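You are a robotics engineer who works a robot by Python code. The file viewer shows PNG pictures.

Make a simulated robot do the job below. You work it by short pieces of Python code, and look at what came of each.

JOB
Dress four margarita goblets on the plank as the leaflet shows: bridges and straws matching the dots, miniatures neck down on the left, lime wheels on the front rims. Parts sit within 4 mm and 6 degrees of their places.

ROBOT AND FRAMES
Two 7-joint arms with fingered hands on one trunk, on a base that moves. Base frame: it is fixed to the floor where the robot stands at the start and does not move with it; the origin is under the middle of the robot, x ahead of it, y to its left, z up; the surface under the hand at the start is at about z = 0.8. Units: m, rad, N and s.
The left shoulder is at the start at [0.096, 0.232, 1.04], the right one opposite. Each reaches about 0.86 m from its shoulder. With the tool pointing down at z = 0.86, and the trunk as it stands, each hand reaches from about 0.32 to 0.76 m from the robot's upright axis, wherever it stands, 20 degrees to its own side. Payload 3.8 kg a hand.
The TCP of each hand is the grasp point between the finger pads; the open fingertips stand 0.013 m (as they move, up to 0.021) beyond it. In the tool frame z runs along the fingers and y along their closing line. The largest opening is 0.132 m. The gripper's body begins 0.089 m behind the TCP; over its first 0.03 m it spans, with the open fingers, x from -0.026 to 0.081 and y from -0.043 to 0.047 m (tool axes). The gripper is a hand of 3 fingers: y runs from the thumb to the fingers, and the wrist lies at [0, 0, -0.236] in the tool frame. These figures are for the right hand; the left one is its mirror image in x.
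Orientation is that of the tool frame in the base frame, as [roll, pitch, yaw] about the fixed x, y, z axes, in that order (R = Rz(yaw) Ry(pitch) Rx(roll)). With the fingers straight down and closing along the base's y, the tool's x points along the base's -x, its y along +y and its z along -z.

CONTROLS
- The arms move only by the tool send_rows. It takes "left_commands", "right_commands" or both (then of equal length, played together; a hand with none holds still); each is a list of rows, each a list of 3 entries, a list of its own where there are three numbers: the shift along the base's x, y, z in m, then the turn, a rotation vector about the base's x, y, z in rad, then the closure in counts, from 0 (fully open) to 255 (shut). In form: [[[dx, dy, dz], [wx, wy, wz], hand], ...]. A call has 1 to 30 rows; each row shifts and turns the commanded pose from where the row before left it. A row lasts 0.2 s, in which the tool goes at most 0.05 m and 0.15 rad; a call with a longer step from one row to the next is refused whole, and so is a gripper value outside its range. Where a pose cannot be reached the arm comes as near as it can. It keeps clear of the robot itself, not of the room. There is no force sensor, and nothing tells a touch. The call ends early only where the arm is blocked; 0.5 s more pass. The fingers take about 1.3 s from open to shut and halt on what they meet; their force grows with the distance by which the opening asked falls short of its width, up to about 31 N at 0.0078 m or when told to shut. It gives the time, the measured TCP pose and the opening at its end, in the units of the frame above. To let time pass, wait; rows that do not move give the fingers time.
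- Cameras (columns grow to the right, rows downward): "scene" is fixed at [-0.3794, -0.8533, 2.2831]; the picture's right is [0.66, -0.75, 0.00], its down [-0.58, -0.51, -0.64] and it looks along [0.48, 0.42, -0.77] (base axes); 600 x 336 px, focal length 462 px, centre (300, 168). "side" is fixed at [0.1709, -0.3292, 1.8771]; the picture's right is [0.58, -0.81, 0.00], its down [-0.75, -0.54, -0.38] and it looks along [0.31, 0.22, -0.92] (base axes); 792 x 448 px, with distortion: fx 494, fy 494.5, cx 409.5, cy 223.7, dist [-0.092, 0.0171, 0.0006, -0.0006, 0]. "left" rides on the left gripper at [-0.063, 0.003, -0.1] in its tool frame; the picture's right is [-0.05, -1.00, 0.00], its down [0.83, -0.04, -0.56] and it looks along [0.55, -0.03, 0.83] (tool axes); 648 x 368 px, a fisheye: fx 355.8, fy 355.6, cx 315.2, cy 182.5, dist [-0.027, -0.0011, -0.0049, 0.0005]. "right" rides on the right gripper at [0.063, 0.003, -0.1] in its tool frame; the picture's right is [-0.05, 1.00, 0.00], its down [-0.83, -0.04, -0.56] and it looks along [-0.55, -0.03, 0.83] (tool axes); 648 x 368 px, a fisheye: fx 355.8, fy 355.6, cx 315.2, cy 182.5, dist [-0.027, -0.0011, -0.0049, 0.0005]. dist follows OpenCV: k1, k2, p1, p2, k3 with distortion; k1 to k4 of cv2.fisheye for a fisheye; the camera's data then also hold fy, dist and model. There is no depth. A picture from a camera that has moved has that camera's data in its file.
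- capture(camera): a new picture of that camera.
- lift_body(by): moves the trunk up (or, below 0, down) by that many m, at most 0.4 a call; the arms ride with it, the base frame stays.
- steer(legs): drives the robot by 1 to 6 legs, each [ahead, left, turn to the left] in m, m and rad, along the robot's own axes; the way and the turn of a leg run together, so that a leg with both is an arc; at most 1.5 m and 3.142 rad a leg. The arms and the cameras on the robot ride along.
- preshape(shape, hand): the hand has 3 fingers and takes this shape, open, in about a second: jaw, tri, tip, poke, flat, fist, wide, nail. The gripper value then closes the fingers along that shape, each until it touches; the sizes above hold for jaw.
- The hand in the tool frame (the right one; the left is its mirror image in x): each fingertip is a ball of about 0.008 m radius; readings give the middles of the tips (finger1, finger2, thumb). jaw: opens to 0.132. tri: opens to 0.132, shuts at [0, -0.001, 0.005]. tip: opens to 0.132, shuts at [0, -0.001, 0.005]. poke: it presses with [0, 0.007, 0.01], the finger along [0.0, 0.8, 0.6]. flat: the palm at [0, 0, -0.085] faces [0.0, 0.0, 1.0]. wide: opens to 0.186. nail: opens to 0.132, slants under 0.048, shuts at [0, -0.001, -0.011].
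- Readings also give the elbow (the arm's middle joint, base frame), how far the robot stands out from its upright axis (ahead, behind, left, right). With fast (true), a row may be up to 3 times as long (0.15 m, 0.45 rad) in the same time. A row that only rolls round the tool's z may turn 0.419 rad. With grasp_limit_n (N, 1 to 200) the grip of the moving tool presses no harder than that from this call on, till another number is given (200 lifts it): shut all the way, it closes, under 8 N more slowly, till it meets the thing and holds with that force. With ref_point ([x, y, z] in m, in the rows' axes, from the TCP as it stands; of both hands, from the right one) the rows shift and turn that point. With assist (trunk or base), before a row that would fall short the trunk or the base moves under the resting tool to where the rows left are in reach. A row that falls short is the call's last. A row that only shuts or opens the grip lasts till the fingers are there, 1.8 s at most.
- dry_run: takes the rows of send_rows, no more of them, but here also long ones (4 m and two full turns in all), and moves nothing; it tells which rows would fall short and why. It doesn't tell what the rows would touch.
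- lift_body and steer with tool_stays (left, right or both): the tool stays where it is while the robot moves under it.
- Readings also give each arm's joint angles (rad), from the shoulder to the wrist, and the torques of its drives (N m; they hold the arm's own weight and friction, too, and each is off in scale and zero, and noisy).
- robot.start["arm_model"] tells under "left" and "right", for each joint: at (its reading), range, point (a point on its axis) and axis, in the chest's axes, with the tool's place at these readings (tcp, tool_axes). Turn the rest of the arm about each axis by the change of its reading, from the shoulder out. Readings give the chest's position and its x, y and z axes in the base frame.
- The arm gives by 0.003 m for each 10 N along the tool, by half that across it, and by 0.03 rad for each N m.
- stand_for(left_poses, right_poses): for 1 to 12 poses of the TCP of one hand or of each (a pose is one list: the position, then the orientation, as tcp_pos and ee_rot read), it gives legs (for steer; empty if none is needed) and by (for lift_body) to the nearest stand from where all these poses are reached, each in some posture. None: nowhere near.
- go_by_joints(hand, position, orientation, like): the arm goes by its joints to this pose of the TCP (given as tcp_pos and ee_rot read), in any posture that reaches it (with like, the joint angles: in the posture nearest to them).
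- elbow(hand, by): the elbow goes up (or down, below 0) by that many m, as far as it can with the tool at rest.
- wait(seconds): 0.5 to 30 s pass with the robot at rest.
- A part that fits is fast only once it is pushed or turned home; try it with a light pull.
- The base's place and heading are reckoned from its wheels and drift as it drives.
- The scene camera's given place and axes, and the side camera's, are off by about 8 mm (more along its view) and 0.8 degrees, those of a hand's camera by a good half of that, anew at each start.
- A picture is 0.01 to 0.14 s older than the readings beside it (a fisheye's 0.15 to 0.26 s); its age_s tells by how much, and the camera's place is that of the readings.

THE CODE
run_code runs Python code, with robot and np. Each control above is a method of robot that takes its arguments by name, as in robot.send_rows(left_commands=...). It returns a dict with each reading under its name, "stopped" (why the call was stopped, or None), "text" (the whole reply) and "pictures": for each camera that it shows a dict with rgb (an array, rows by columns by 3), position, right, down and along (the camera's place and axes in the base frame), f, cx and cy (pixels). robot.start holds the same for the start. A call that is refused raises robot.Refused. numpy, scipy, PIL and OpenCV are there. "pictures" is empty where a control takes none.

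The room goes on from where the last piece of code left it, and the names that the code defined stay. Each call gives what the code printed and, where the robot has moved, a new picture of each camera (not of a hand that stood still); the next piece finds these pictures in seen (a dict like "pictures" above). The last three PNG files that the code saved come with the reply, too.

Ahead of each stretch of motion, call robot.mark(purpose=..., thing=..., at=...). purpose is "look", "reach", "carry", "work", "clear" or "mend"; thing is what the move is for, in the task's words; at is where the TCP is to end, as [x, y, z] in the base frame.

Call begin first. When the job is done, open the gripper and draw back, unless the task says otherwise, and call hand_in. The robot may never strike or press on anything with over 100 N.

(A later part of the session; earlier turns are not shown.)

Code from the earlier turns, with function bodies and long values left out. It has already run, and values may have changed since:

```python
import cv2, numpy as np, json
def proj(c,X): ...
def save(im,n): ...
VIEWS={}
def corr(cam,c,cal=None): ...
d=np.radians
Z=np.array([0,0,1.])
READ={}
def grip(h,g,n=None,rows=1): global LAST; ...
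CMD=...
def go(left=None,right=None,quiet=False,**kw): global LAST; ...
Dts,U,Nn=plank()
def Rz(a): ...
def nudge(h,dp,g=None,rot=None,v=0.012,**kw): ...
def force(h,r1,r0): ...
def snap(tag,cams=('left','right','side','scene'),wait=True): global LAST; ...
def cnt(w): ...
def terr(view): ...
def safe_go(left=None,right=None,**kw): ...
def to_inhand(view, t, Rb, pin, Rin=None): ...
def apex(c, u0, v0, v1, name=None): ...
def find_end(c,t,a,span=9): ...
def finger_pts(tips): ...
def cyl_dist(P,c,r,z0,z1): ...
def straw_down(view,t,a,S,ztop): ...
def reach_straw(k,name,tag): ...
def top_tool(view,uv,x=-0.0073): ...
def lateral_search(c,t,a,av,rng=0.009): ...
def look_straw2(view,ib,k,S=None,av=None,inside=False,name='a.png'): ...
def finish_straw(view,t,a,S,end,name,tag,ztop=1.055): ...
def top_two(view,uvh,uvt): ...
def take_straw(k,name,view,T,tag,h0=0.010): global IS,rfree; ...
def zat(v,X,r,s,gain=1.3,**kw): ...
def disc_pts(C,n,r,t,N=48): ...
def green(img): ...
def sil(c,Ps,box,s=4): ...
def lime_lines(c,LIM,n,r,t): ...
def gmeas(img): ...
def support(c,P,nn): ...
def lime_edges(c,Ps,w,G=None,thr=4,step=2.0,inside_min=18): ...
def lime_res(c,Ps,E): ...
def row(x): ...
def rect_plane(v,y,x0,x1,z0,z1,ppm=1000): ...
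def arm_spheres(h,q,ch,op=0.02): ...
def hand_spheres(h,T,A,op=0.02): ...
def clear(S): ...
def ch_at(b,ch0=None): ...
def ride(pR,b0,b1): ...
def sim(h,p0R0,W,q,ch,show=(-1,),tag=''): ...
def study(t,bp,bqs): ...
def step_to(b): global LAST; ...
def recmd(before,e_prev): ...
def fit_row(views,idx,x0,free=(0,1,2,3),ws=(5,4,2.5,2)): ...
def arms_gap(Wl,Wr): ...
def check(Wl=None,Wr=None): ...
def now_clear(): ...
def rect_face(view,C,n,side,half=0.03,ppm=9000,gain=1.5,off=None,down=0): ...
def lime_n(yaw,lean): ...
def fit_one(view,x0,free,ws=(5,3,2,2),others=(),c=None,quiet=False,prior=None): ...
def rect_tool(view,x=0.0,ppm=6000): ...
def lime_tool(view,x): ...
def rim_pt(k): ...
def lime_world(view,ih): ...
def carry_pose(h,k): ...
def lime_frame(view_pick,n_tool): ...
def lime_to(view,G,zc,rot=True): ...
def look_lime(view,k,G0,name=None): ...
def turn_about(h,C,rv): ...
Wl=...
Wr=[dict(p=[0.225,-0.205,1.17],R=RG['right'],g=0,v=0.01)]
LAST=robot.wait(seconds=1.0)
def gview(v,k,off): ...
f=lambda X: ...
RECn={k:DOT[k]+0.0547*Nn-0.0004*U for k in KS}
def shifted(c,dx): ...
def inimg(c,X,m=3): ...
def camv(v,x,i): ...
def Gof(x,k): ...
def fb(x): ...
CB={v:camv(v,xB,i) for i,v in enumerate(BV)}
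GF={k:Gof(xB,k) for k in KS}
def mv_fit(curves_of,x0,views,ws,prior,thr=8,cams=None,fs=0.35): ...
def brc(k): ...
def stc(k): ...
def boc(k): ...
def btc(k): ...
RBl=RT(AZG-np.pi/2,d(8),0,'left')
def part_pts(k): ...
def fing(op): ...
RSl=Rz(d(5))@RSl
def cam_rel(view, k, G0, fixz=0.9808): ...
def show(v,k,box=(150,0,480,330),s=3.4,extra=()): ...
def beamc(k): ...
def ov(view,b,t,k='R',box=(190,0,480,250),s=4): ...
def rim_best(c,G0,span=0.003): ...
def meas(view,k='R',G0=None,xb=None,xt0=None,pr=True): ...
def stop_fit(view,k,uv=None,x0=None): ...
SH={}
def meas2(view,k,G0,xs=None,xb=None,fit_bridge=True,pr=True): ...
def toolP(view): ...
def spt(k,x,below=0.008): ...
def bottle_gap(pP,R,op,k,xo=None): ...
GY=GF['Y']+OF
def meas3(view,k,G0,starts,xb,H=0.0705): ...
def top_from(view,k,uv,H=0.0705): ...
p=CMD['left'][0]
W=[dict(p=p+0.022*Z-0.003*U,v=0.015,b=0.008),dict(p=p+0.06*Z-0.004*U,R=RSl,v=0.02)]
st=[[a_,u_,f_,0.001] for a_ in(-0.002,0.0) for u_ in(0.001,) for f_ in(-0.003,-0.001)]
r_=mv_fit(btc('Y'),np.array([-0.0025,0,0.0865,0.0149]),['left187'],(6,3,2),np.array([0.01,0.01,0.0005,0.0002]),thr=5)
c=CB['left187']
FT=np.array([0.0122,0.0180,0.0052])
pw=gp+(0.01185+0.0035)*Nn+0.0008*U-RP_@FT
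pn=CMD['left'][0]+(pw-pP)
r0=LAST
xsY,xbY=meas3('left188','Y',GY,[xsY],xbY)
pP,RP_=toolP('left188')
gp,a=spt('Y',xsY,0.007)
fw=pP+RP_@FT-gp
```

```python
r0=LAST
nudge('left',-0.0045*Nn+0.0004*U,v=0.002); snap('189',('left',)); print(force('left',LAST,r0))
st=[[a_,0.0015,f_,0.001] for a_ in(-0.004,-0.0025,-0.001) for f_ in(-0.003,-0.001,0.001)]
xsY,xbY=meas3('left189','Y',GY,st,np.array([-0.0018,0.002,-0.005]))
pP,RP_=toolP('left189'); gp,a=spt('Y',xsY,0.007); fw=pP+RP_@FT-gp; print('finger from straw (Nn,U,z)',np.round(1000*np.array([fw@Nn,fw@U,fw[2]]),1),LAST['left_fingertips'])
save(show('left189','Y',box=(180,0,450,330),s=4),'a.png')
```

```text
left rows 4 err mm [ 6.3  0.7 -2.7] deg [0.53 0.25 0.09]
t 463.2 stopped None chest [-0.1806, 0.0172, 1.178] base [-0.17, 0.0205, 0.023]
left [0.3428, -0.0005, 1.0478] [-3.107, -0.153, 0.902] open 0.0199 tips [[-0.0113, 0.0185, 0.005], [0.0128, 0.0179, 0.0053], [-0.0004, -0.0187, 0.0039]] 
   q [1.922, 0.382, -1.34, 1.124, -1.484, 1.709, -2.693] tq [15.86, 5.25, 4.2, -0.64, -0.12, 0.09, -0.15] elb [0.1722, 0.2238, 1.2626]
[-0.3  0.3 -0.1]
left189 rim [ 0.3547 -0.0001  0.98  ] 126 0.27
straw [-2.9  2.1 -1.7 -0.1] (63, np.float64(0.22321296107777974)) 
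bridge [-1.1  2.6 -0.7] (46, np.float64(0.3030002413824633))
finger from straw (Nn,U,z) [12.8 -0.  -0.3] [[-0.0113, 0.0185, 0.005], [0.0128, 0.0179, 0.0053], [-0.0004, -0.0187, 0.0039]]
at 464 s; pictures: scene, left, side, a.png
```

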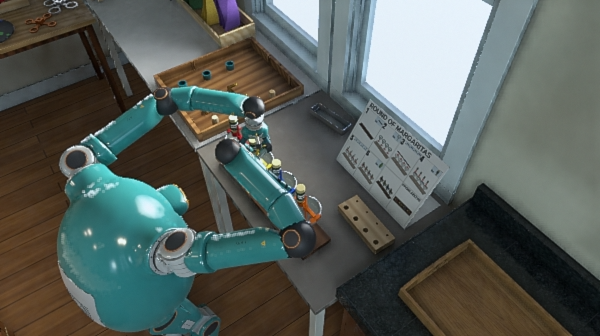

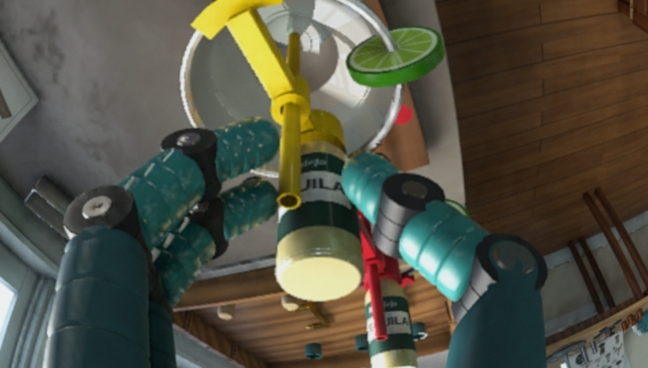

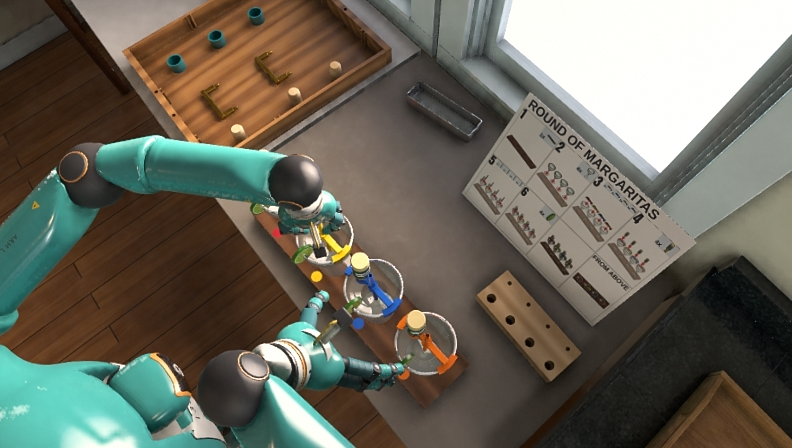

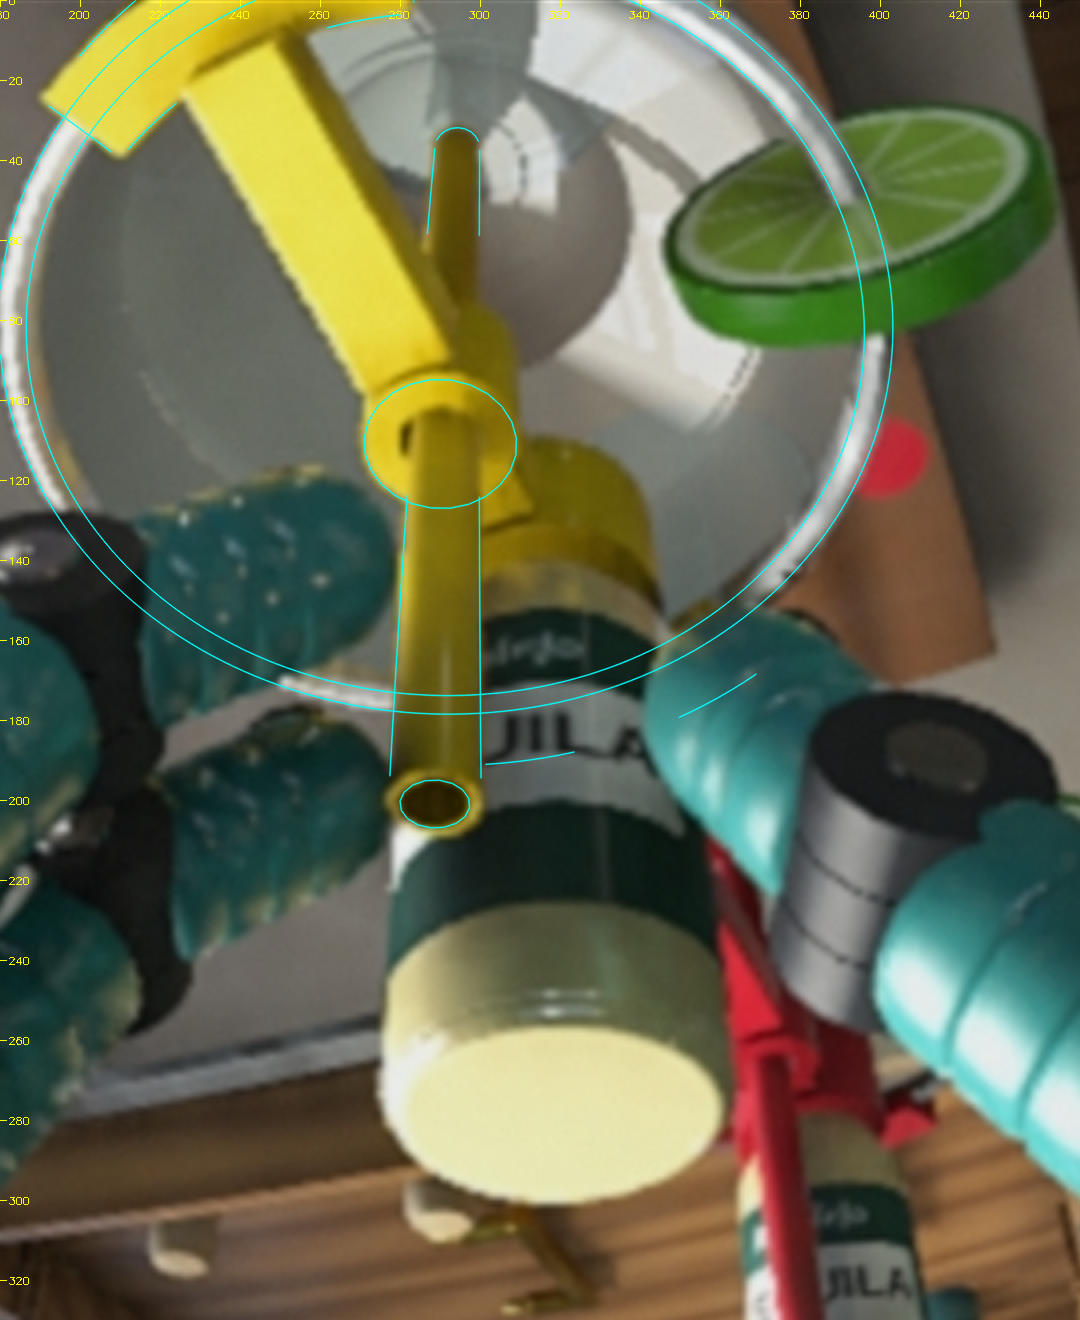

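```python
p=CMD['left'][0]
robot.mark(purpose='clear',thing='yellow straw',at=list(np.array(LAST['left_tcp_pos'])+0.06*Z))
safe_go(left=[dict(p=p+0.004*Nn-0.002*U+0.001*Z,v=0.004,b=0.002),dict(p=p+0.005*Nn-0.005*U+0.025*Z,v=0.014,b=0.005),dict(p=p+0.005*Nn-0.006*U+0.062*Z,v=0.022)])
snap('190',('left','side'))
st=[[a_,u_,-0.0017,0.0] for a_ in(-0.003,-0.0015) for u_ in(0.0,0.002)]
xsY,xbY=meas3('left190','Y',GY,st,np.array([-0.0018,0.002,-0.005]))
r_=mv_fit(btc('Y'),np.array([-0.0025,0,0.0865,0.0149]),['left190'],(6,3,2),np.array([0.01,0.01,0.0005,0.0002]),thr=5); print(np.round(1000*r_[0],1),r_[1:])
c=CB['left190']; save(show('left190','Y',box=(180,0,450,330),s=4,extra=[proj(c,q[0]) for q in btc('Y')(c,r_[0])]),'a.png')
```

```text
left rows 6 err mm [ 3.5 -1.1 -4.1] deg [ 0.53  0.25 -0.02]
t 465.3 stopped None chest [-0.1806, 0.0171, 1.178] base [-0.17, 0.0205, 0.023]
left [0.3437, -0.0091, 1.1084] [-3.107, -0.153, 0.9] open 0.0199 tips [[-0.0113, 0.0185, 0.005], [0.0128, 0.0179, 0.0053], [-0.0004, -0.0187, 0.0039]] 
   q [2.025, 0.351, -1.3, 0.993, -1.438, 1.801, -2.758] tq [16.78, 6.4, 4.35, -0.27, 0.1, 0.16, -0.08] elb [0.1645, 0.2023, 1.2958]
left190 rim [ 0.3537 -0.0006  0.9812] 183 0.36
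straw [-1.5  1.4 -2.1 -0.3] (64, np.float64(0.3630770164101843)) 
bridge [-1.9  1.7 12.7] (43, np.float64(0.4433223170701748))
[-2.1 -0.6 86.5 14.9] (37, np.float64(0.31935846826066755))
at 466 s; pictures: scene, left, side, a.png
```

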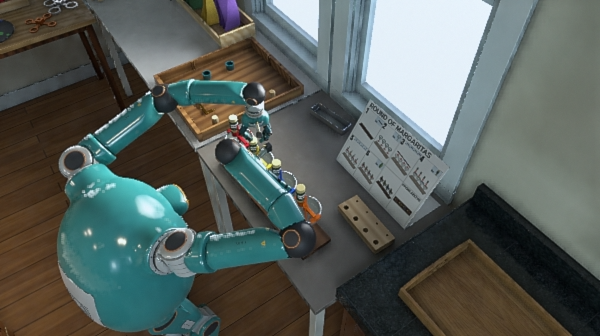

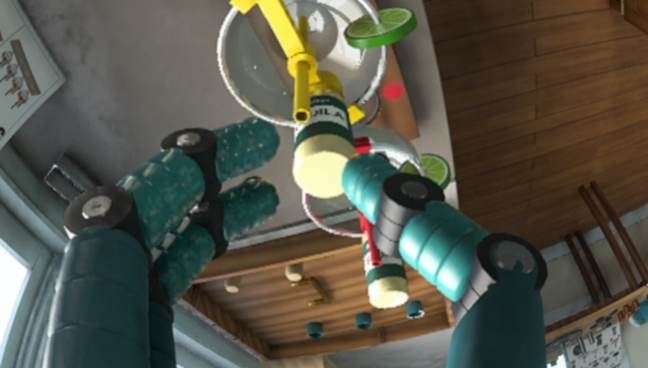

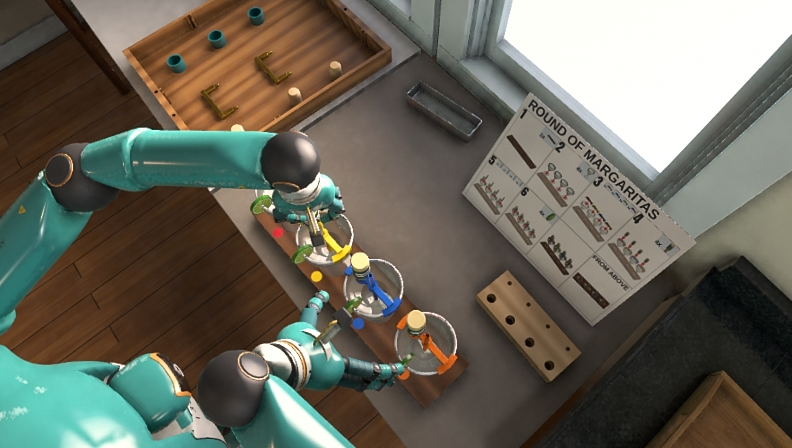

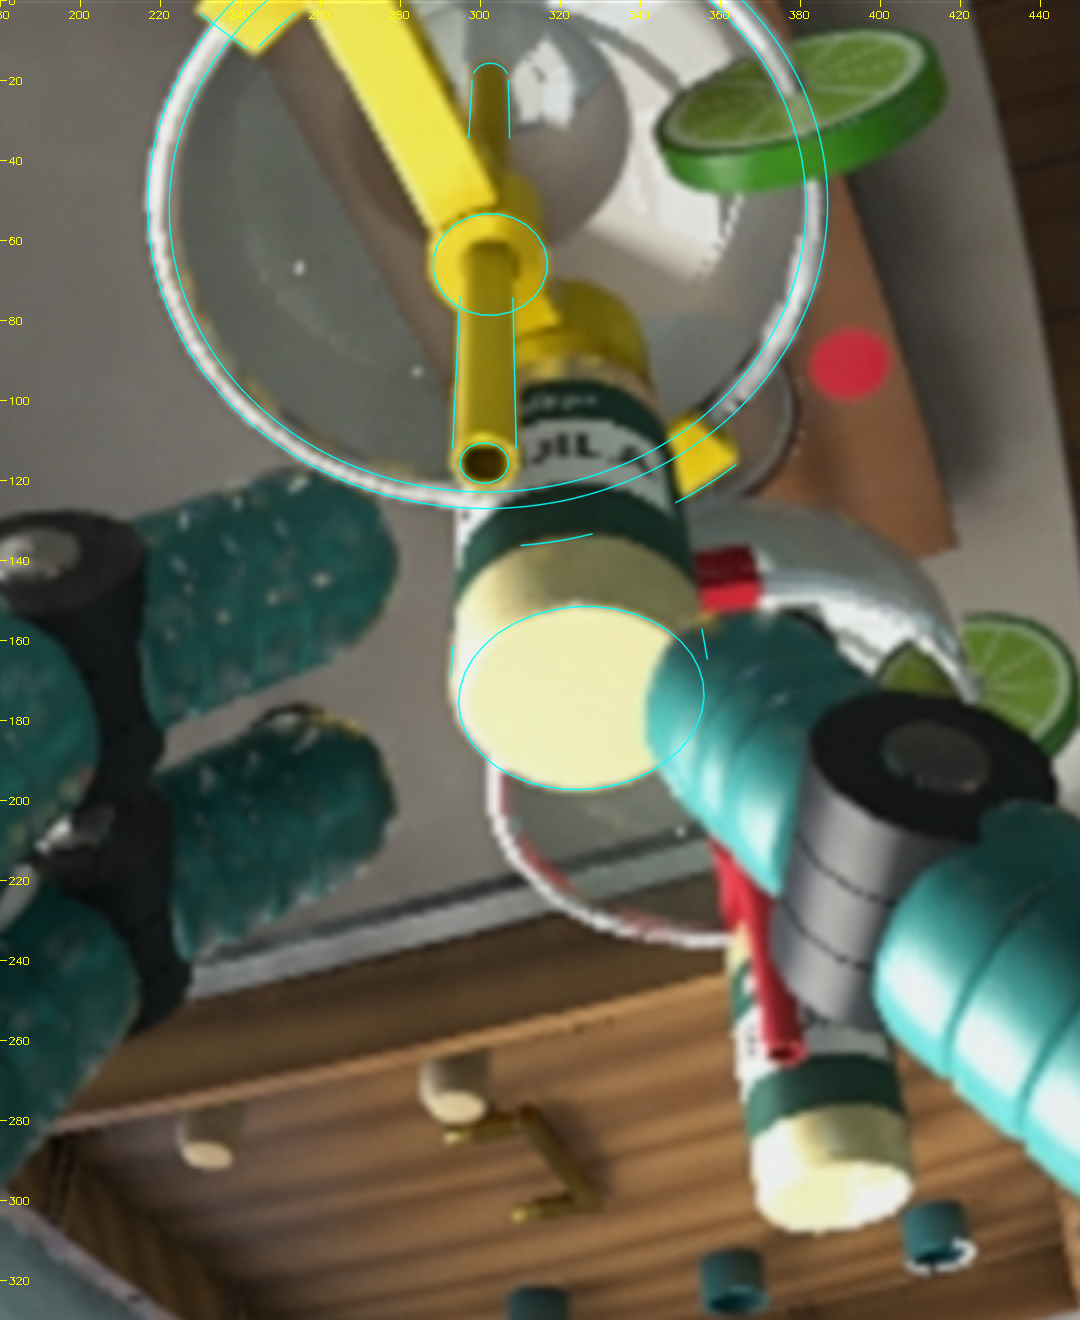

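```python
RBr=RBl@np.diag([-1,-1,1.])
print({v:np.round(1000*terr(v)[0],1) for v in list(VIEWS)[::-1] if v.startswith('right') and READ[v]['right_tcp_pos'][2]>1.16 and v in('right163','right164','right165','right166')}, np.array(LAST['right_tcp_pos'])-CMD['right'][0])
TEr=np.array(LAST['right_tcp_pos'])-CMD['right'][0]
for v in [v for v in CB if v.startswith('right')][-6:]: print(v,np.round(1000*(corr(*VIEWS[v])['position']-CB[v]['position']),1),READ[v]['robot x, y, heading'])
BO=RECn['O']+0.0037*Nn+(0.0289+0.0012)*U+np.array([-0.004,0,0]); BO[2]=1.068
pgO=BO-0.015*Z-RBr@np.array([0,0.0013,0.005]); print(pgO)
Wr=[dict(p=pgO+np.array([-0.01,0.005,0.085])-TEr,R=RBr,g=cnt(0.046),v=0.04,b=0.02),dict(p=pgO+0.042*Z-TEr,v=0.02)]
Wl=[dict(p=CMD['left'][0]+np.array([-0.02,0.03,0.05]),v=0.035,b=0.03),dict(p=np.array([0.25,0.16,1.17]),R=Rz(d(-25))@RSl,g=0,v=0.04)]
check(Wl,Wr)
```

```text
Traceback (most recent call last):
  File "code291", line 2, in <module>
    print({v:np.round(1000*terr(v)[0],1) for v in list(VIEWS)[::-1] if v.startswith('right') and READ[v]['right_tcp_pos'][2]>1.16 and v in('right163','right164','right165','right166')}, np.array(LAST['right_tcp_pos'])-CMD['right'][0])
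                                                                                                 ~~~~^^^
KeyError: 'right0'
at 466 s; pictures: none, as the robot has not moved
```

```python
TEr=np.array(LAST['right_tcp_pos'])-CMD['right'][0]; print(TEr)
for v in [v for v in CB if v.startswith('right')][-6:]: print(v,np.round(1000*(corr(*VIEWS[v])['position']-CB[v]['position']),1),READ[v]['robot x, y, heading'])
BO=RECn['O']+0.0037*Nn+(0.0289+0.0012)*U+np.array([-0.004,0,0]); BO[2]=1.068
pgO=BO-0.015*Z-RBr@np.array([0,0.0013,0.005]); print(pgO)
Wr=[dict(p=pgO+np.array([-0.01,0.005,0.085])-TEr,R=RBr,g=cnt(0.046),v=0.04,b=0.02),dict(p=pgO+0.042*Z-TEr,v=0.02)]
Wl=[dict(p=CMD['left'][0]+np.array([-0.02,0.03,0.05]),v=0.035,b=0.03),dict(p=np.array([0.25,0.16,1.17]),R=Rz(d(-25))@RSl,g=0,v=0.04)]
check(Wl,Wr)
```

```text
[-0.003   0.0035  0.0001]
right165 [-7.9  0.   0.2] [-0.17, 0.0205, 0.023]
right160 [-8.  -0.6 -0.8] [-0.17, 0.0205, 0.023]
right155 [-9.5 -1.7 -0.8] [-0.17, 0.0205, 0.023]
right159 [-8.2 -0.6  0.3] [-0.17, 0.0205, 0.023]
right144 [-5.5 -0.1  0.2] [-0.2055, 0.0158, 0.003]
right140 [-5.9 -0.3 -0.3] [-0.2055, 0.0158, 0.003]
[ 0.3115 -0.244   1.058 ]
 left 8 err 0.0000 q [ 1.94  1.   -1.1   1.8  -1.29  1.88 -2.99] elb [0.12 0.41 1.32] q2max 1.00 q4 1.07..1.80 q6max 1.88 {'bot': (0.048, 0), 'straw': (0.062, 0), 'gob': (0.13, 0), 'leaf': (0.427, 0)}
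 right 15 err 0.0000 q [ 1.73  1.17 -1.17  1.6  -1.41  1.88  1.05] elb [ 0.11 -0.42  1.27] q2max 1.40 q4 1.59..2.32 q6max 1.96 {'bot': (0.016, 14), 'straw': (0.038, 14), 'gob': (0.104, 14), 'leaf': (0.38, 14)}
gap between arms (np.float64(0.074), 1)
every row is in reach
left fingertips at the last pose, as now bent (base frame): [[0.255, 0.14, 1.159], [0.276, 0.151, 1.163], [0.249, 0.178, 1.163]]
right fingertips at the last pose, as now bent (base frame): [[0.236, -0.242, 1.097], [0.241, -0.219, 1.092], [0.385, -0.26, 1.096]]
at 466 s; pictures: scene, side
```

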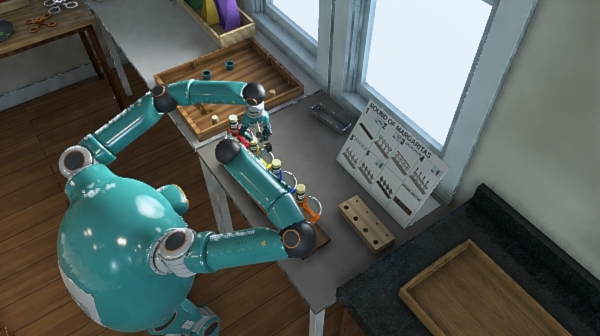

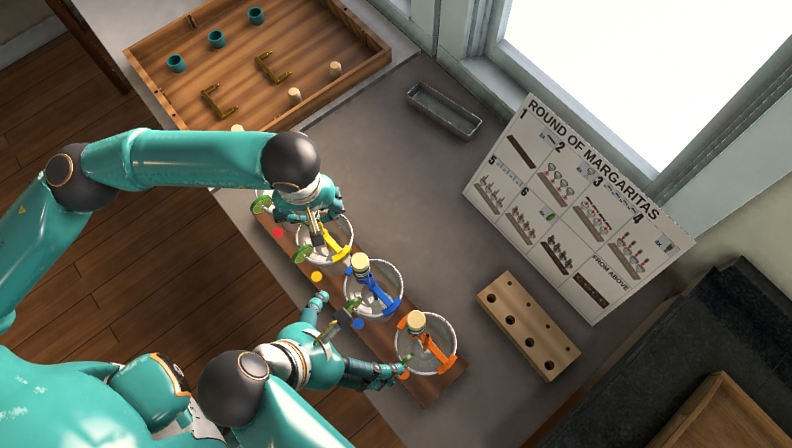

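```python
OFR=np.array([-0.008,-0.0005,0])
BO=RECn['O']+0.0037*Nn+(0.0289+0.0012)*U+OFR; BO[2]=1.068
pgO=BO-0.015*Z-RBr@np.array([0,0.0013,0.005])
Wr=[dict(p=pgO+np.array([-0.01,0.003,0.085])-TEr,R=RBr,g=cnt(0.046),v=0.04,b=0.02),dict(p=pgO+0.044*Z-TEr,v=0.02)]
Wl=[dict(p=CMD['left'][0]+np.array([-0.02,0.03,0.05]),v=0.035,b=0.03),dict(p=np.array([0.25,0.16,1.17]),g=0,v=0.04)]
check(Wl,Wr)
robot.mark(purpose='mend',thing='orange bridge with its miniature',at=list(pgO))
safe_go(left=Wl,right=Wr); snap('191',('left','right','side')); print(terr('right191'))
GO=GF['O']+OFR
c,G_,b,t=meas('right191','O',GO,xb=np.array([0.0038,0.0,-0.005,0.006,0.009]),xt0=np.array([0.0037,0.0012,0.0865,0.0149]))
save(ov('right191',b,t,'O',box=(170,0,480,280),s=3.6),'a.png')
```

```text
left 8 err 0.0000 q [ 1.97  0.97 -1.15  1.74 -1.26  1.91 -2.58] elb [0.12 0.39 1.32] q2max 0.97 q4 1.07..1.74 q6max 1.91 {'bot': (0.048, 0), 'straw': (0.062, 0), 'gob': (0.13, 0), 'leaf': (0.427, 0)}
 right 15 err 0.0000 q [ 1.73  1.18 -1.17  1.61 -1.4   1.89  1.05] elb [ 0.11 -0.42  1.27] q2max 1.40 q4 1.61..2.32 q6max 1.96 {'bot': (0.019, 14), 'straw': (0.041, 14), 'gob': (0.106, 14), 'leaf': (0.385, 14)}
gap between arms (np.float64(0.075), 1)
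every row is in reach
left fingertips at the last pose, as now bent (base frame): [[0.264, 0.141, 1.159], [0.279, 0.16, 1.163], [0.242, 0.173, 1.163]]
right fingertips at the last pose, as now bent (base frame): [[0.233, -0.243, 1.1], [0.238, -0.22, 1.095], [0.382, -0.26, 1.099]]
left rows 15 err mm [ 6.2 -0.5 -2.7] deg [ 0.45  0.24 -0.03]
right rows 15 err mm [-4.6  3.1 -0.4] deg [-0.37  0.28  0.42]
t 469.3 stopped None chest [-0.1793, 0.0174, 1.1783] base [-0.17, 0.0205, 0.023]
left [0.2562, 0.1595, 1.1673] [-3.108, -0.152, 0.9] open 0.131 tips [[-0.0123, 0.0742, 0.0048], [0.0122, 0.0743, 0.0051], [0.0004, -0.075, 0.0038]] 
   q [2.077, 0.991, -1.316, 1.721, -1.208, 1.815, -2.627] tq [13.51, 2.66, 4.53, -1.6, 0.01, 0.18, -0.19] elb [0.1096, 0.3915, 1.3483]
right [0.3059, -0.2449, 1.1015] [3.138, -0.147, -1.764] open 0.0468 tips [[0.0124, 0.031, 0.0043], [-0.0125, 0.0311, 0.0051], [0.001, -0.0313, 0.004]] 
   q [1.883, 1.213, -1.388, 1.639, -1.312, 1.784, 1.042] tq [14.34, 3.58, 5.92, -1.11, -0.12, 0.1, 0.0] elb [0.0969, -0.415, 1.3031]
(array([-0.0043,  0.0028,  0.0005]), array([-0.0074,  0.0054,  0.0087]))
right191 rim [ 0.3003 -0.2725  0.9806] 225 0.28
bridge [  3.    0.3 -11.8   6.    9. ] (43, np.float64(0.10636312281006252)) 
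bottle [ 4.1  1.8 86.4 14.6] (43, np.float64(0.23844438505670762))
at 470 s; pictures: scene, right, left, side, a.png
```

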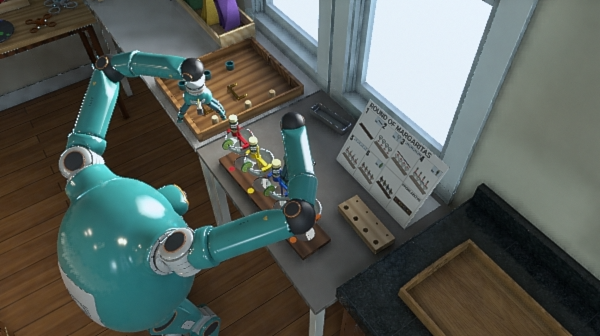

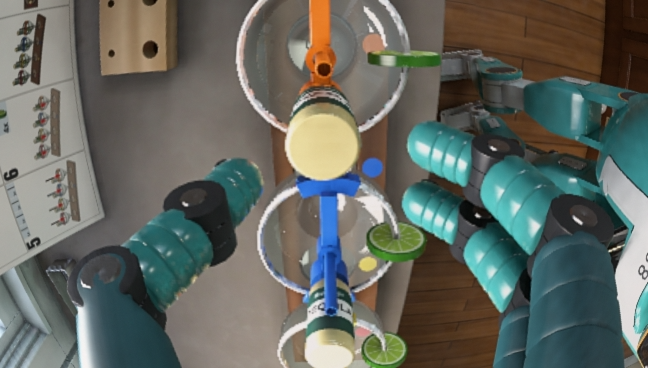

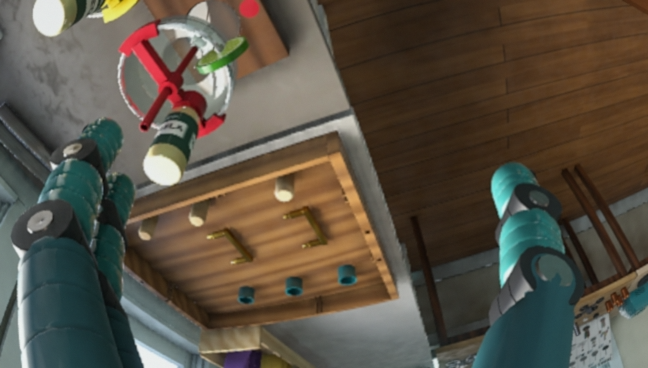

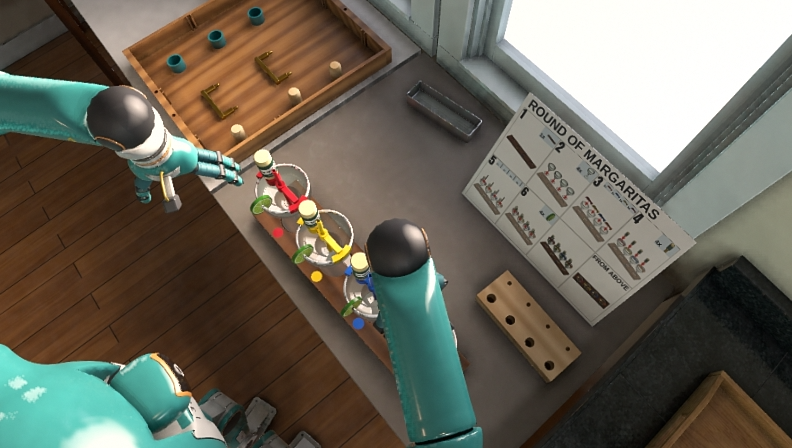

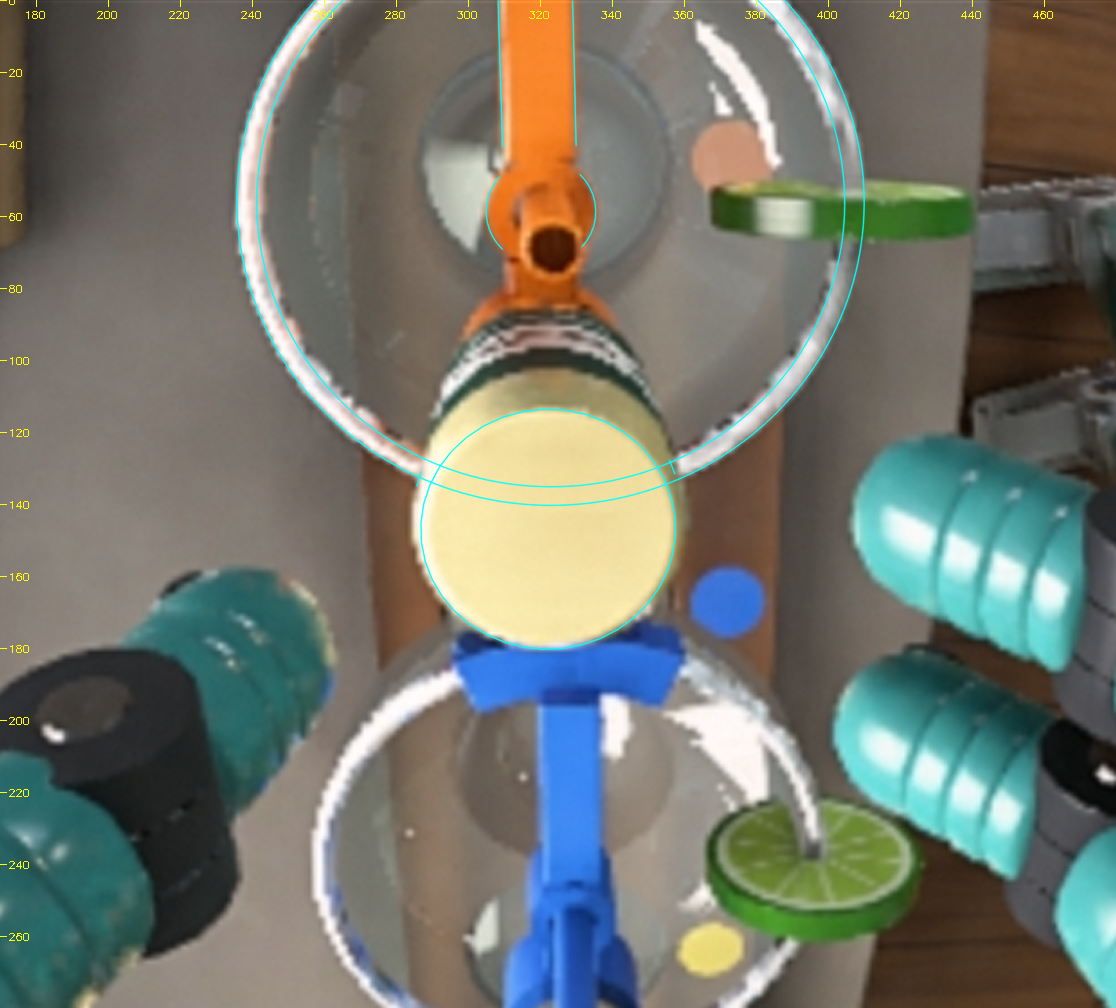

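```python
SH['right191']=GF['O']-G_
bo=RECn['O']+t[0]*Nn+(0.0289+t[1])*U; bo[2]=GF['O'][2]+0.0873-0.015
pn,Rn=to_inhand('right191',bo-SH['right191']-0.0006*Nn-0.0005*U,None,[0,0.0011,0.005]); print(1000*(pn-CMD['right'][0]))
xs_,n,m=stop_fit('right191','O',(323.5,68.5)); print('straw top',np.round(1000*xs_,1))
r0=LAST
safe_go(right=[dict(p=pn+0.014*Z,v=0.016,b=0.004),dict(p=pn,g=cnt(0.040),v=0.008)]); snap('192',('right',)); print(force('right',LAST,r0))
xbO=np.array([0.0038,0.0,-0.005,0.006,0.009]); xtO=np.array([0.0037,0.0012,0.0865,0.0149])
c,G_,b,t=meas('right192','O',GO,xb=xbO,xt0=xtO); SH['right192']=GF['O']-G_
pP,RP_=toolP('right192'); bo=RECn['O']+t[0]*Nn+(0.0289+t[1])*U; bo[2]=GF['O'][2]+0.0873-0.015; print('grip pt in tool',np.round(1000*RP_.T@(bo-pP),1))
save(ov('right192',b,t,'O',box=(170,0,480,280),s=3.6),'a.png')
```

```text
[  3.7433   2.0359 -44.5322]
straw top [ 2.2 -0.  -0. ]
right rows 5 err mm [-3.4  3.6  0.1] deg [-0.37  0.28  0.53]
t 471.1 stopped None chest [-0.1792, 0.0175, 1.1783] base [-0.17, 0.0205, 0.023]
right [0.3108, -0.2424, 1.0574] [3.138, -0.147, -1.762] open 0.0403 tips [[0.0121, 0.0282, 0.0051], [-0.0125, 0.0284, 0.0046], [-0.0002, -0.0294, 0.0047]] 
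   q [1.806, 1.196, -1.407, 1.669, -1.365, 1.702, 1.059] tq [14.38, 4.18, 5.9, -1.14, -0.12, 0.1, -0.04] elb [0.1033, -0.4191, 1.2825]
[ 0.2  0.1 -0.3]
right192 rim [ 0.3001 -0.2729  0.9819] 184 0.34
bridge [ 3.1  0.1 -9.6  5.9  9. ] (37, np.float64(0.14915737413506722)) 
bottle [ 3.9  1.3 86.5 14.4] (47, np.float64(0.4174676883544515))
grip pt in tool [0.3 2.3 4.8]
at 472 s; pictures: scene, right, side, a.png
```

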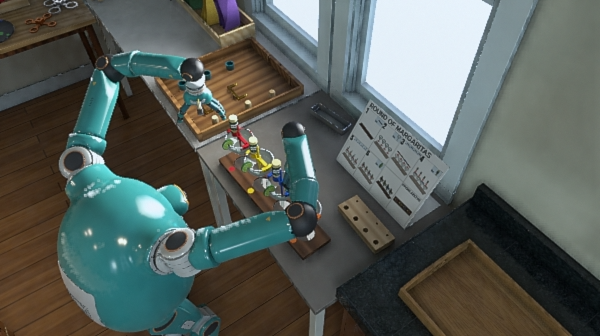

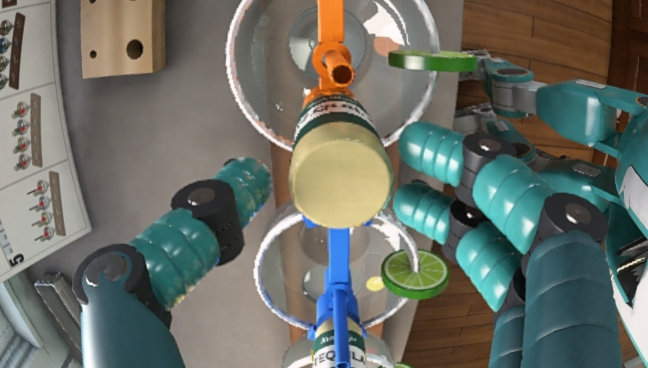

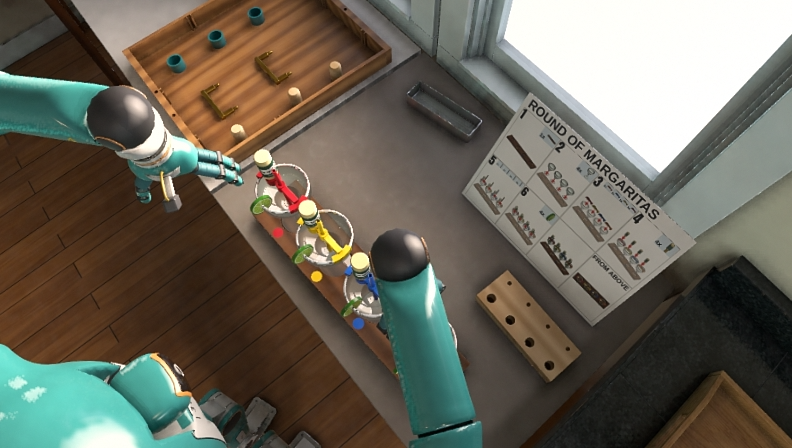

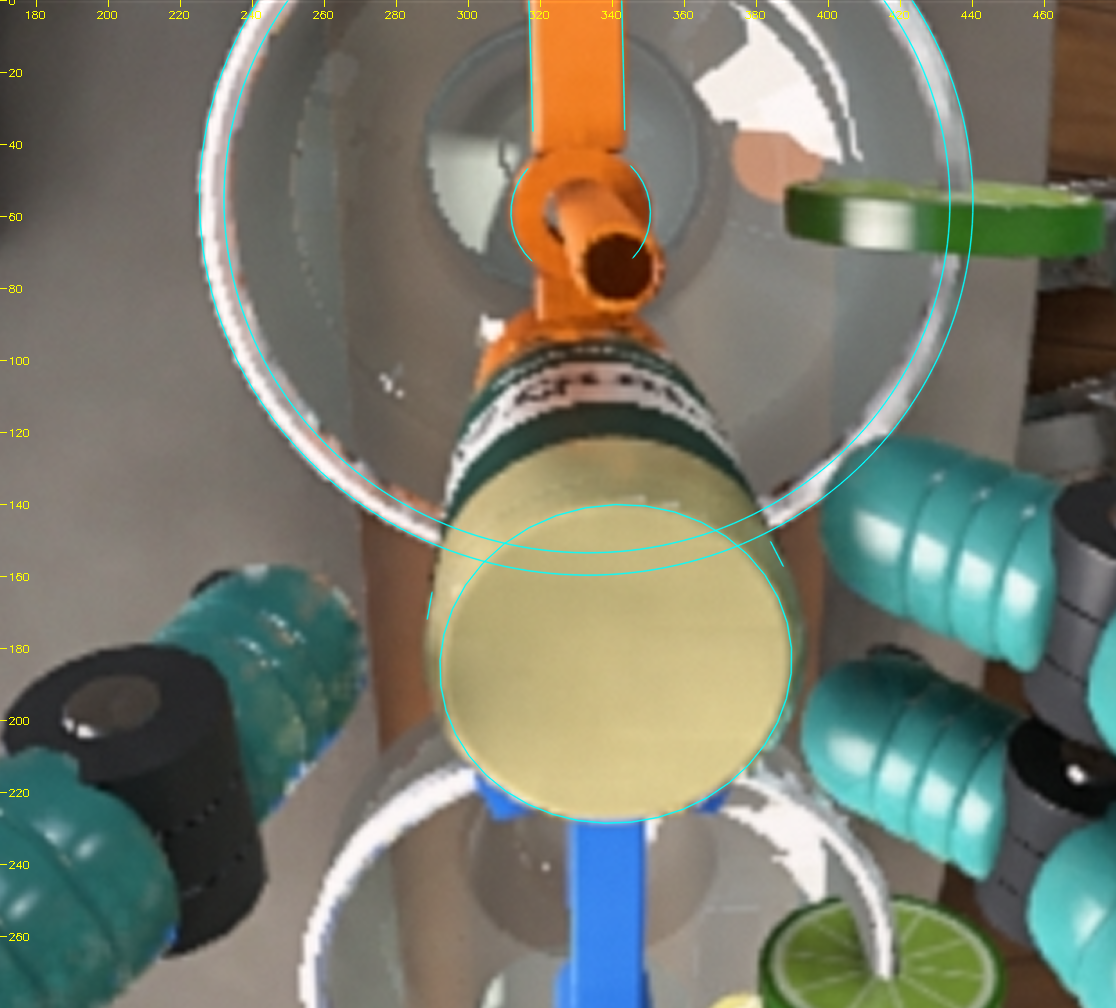

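```python
r0=LAST
grip('right',255,6); snap('193',('right',)); print(force('right',LAST,r0),LAST['right_fingertips'])
c,G_,b,t=meas('right193','O',GO,xb=xbO,xt0=xtO); SH['right193']=GF['O']-G_
save(ov('right193',b,t,'O',box=(170,0,480,280),s=3.6),'a.png')
```

```text
t 473.1 stopped None chest [-0.1793, 0.0175, 1.1782] base [-0.17, 0.0205, 0.023]
right [0.3108, -0.2425, 1.0576] [3.138, -0.147, -1.762] open 0.0247 tips [[0.0127, 0.0234, 0.0052], [-0.0113, 0.0202, 0.0048], [0.0002, -0.0212, 0.004]] 
   q [1.806, 1.197, -1.407, 1.669, -1.365, 1.702, 1.059] tq [14.53, 3.66, 5.99, -1.16, -0.13, 0.14, 0.02] elb [0.1033, -0.4191, 1.2825]
[ 0.1 -0.2  0.2] [[0.0127, 0.0234, 0.0052], [-0.0113, 0.0202, 0.0048], [0.0001, -0.0203, 0.0049]]
right193 rim [ 0.3    -0.2729  0.9817] 167 0.24
bridge [  3.4   0.1 -18.5   5.9   9.1] (37, np.float64(0.1269330639566033)) 
bottle [ 3.7  1.1 86.6 14.4] (47, np.float64(0.2617342448260064))
at 474 s; pictures: scene, right, side, a.png
```

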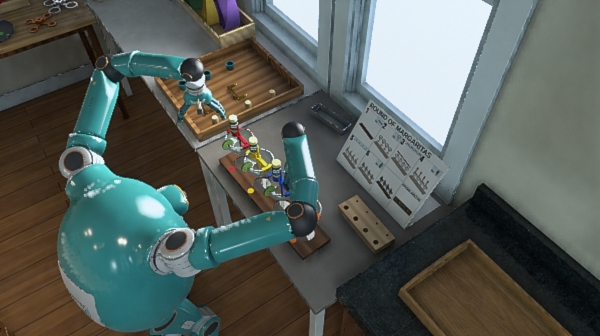

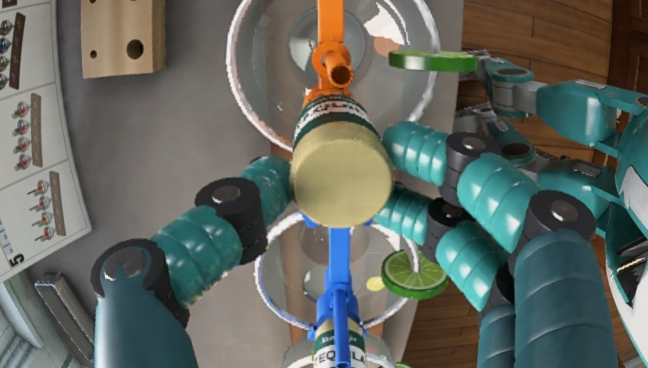

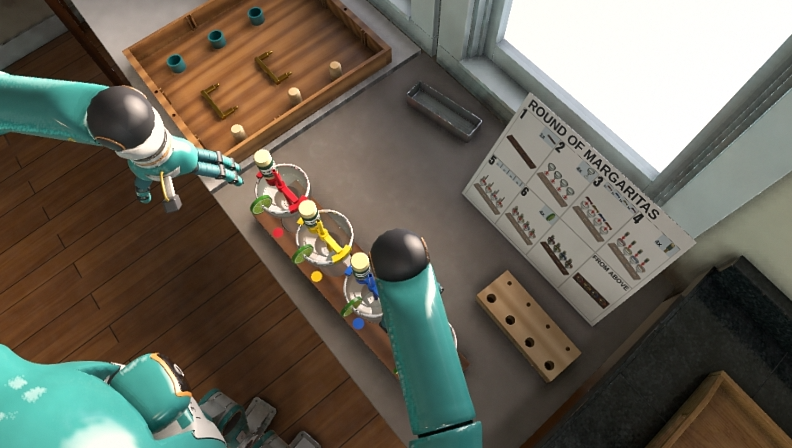

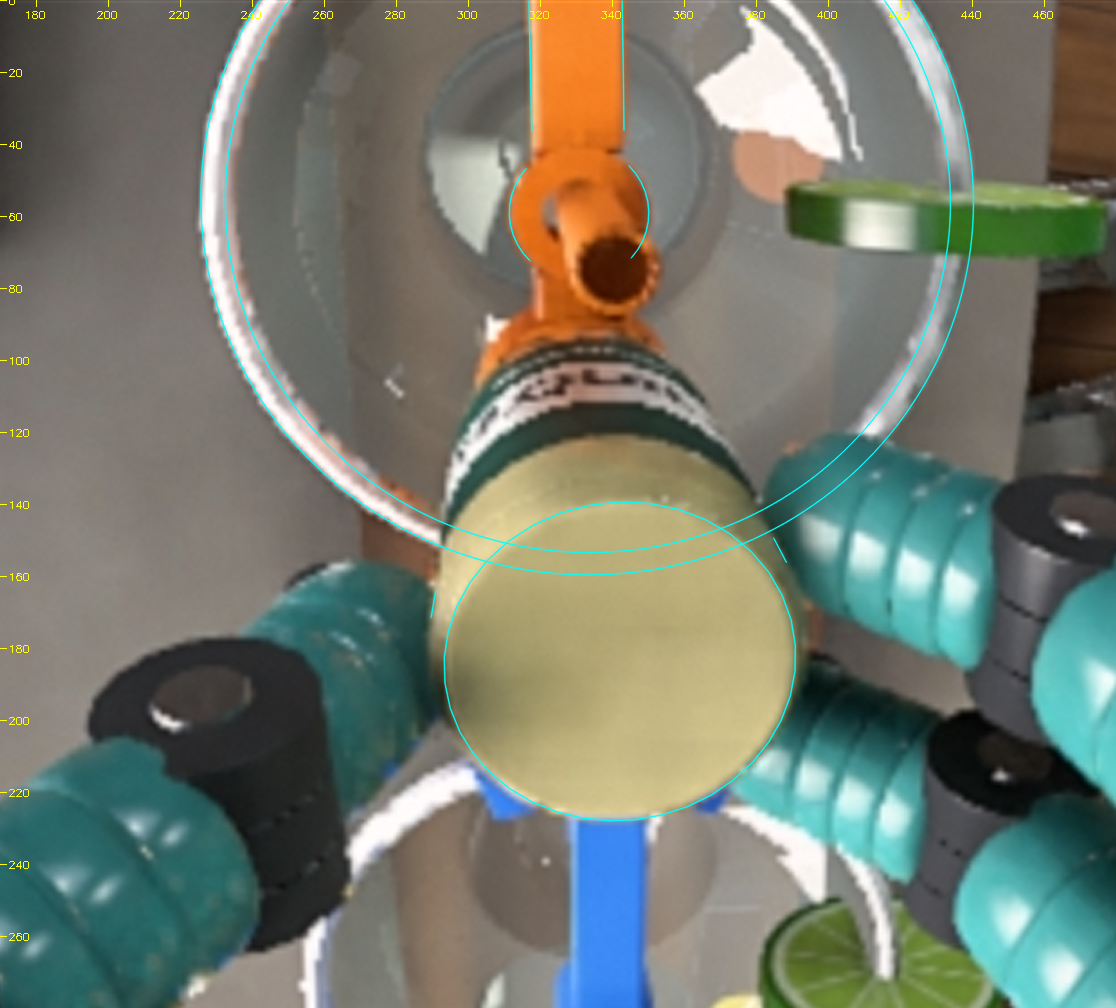

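```python
r0=LAST; p=CMD['right'][0]
go(right=[dict(p=p+0.0018*Z,v=0.002,b=0.0004),dict(p=p+0.0018*Z-0.002*Nn,v=0.002)])
snap('194',('right',)); print(force('right',LAST,r0),LAST['right_opening'])
c,G_,b,t=meas('right194','O',GO,xb=xbO,xt0=xtO); SH['right194']=GF['O']-G_
save(ov('right194',b,t,'O',box=(170,0,480,280),s=3.6),'a.png')
```

```text
right rows 3 err mm [-2.   3.4  1.4] deg [-0.37  0.28  0.53]
t 474.5 stopped None chest [-0.1792, 0.0174, 1.1783] base [-0.17, 0.0205, 0.023]
right [0.3103, -0.2422, 1.0605] [3.138, -0.147, -1.762] open 0.0248 tips [[0.0123, 0.0212, 0.0051], [-0.0116, 0.0193, 0.0048], [-0.0001, -0.0208, 0.0033]] 
   q [1.81, 1.201, -1.403, 1.672, -1.361, 1.705, 1.063] tq [15.21, 3.95, 6.25, -1.04, -0.06, 0.18, -0.02] elb [0.1016, -0.4215, 1.2856]
[-0.2  0.1 -0.4] 0.0248
right194 rim [ 0.2999 -0.2716  0.981 ] 178 0.29
bridge [ 2.7  0.4 -4.8  5.9  9. ] (36, np.float64(0.09903765943917973)) 
bottle [ 2.5  1.  89.4 14.4] (46, np.float64(0.28487901828237544))
at 475 s; pictures: scene, side, a.png
```

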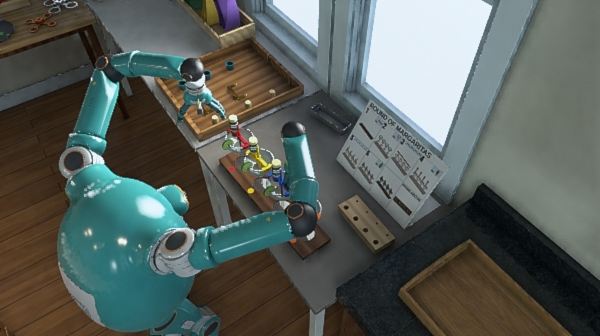

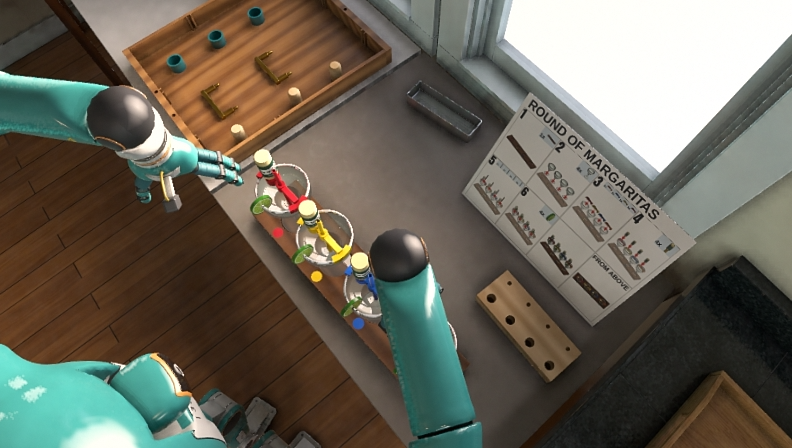

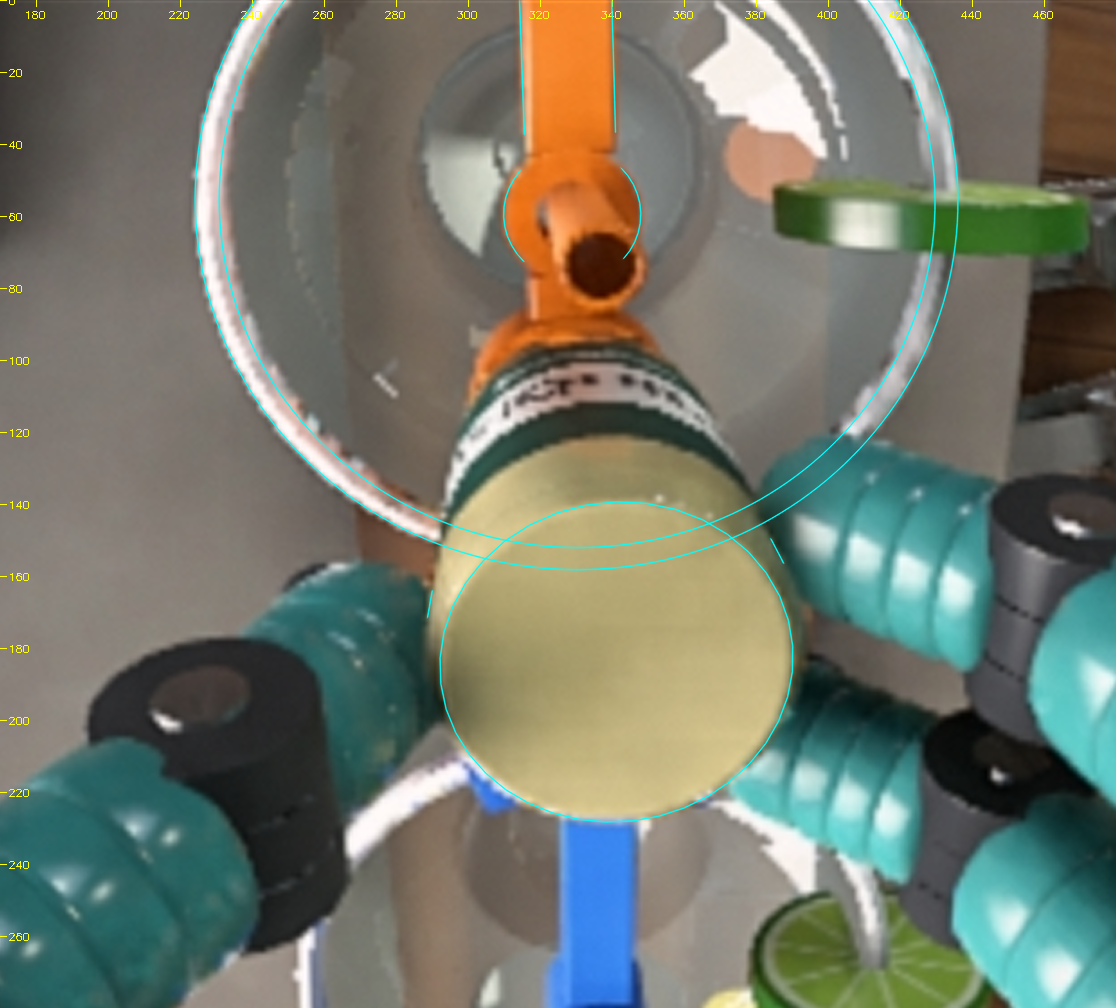

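```python
r0=LAST; p=CMD['right'][0]
go(right=[dict(p=p-0.0014*Nn-0.0004*Z,v=0.002,b=0.0004),dict(p=p-0.0014*Nn-0.0016*Z,v=0.002)])
snap('195',('right',)); print(force('right',LAST,r0),LAST['right_opening'])
c,G_,b,t=meas('right195','O',GO,xb=xbO,xt0=xtO); SH['right195']=GF['O']-G_
save(ov('right195',b,t,'O',box=(170,0,480,280),s=3.6),'a.png')
```

```text
right rows 2 err mm [-2.3  3.1  1.2] deg [-0.26  0.26  0.53]
t 475.7 stopped None chest [-0.1792, 0.0174, 1.1782] base [-0.17, 0.0205, 0.023]
right [0.3086, -0.2422, 1.0587] [3.138, -0.145, -1.762] open 0.0248 tips [[0.0123, 0.0212, 0.0051], [-0.0116, 0.0193, 0.0048], [-0.0001, -0.0208, 0.0033]] 
   q [1.808, 1.201, -1.405, 1.676, -1.361, 1.703, 1.066] tq [14.7, 3.63, 6.14, -0.98, -0.15, 0.12, 0.03] elb [0.104, -0.4217, 1.2821]
[ 0.1  0.  -0.1] 0.0248
right195 rim [ 0.2995 -0.2738  0.98  ] 179 0.25
bridge [2.1 0.8 2.  5.9 9. ] (37, np.float64(0.14221093981862923)) 
bottle [ 1.7  1.6 87.8 14.4] (48, np.float64(0.24315490423874608))
at 476 s; pictures: scene, side, a.png
```

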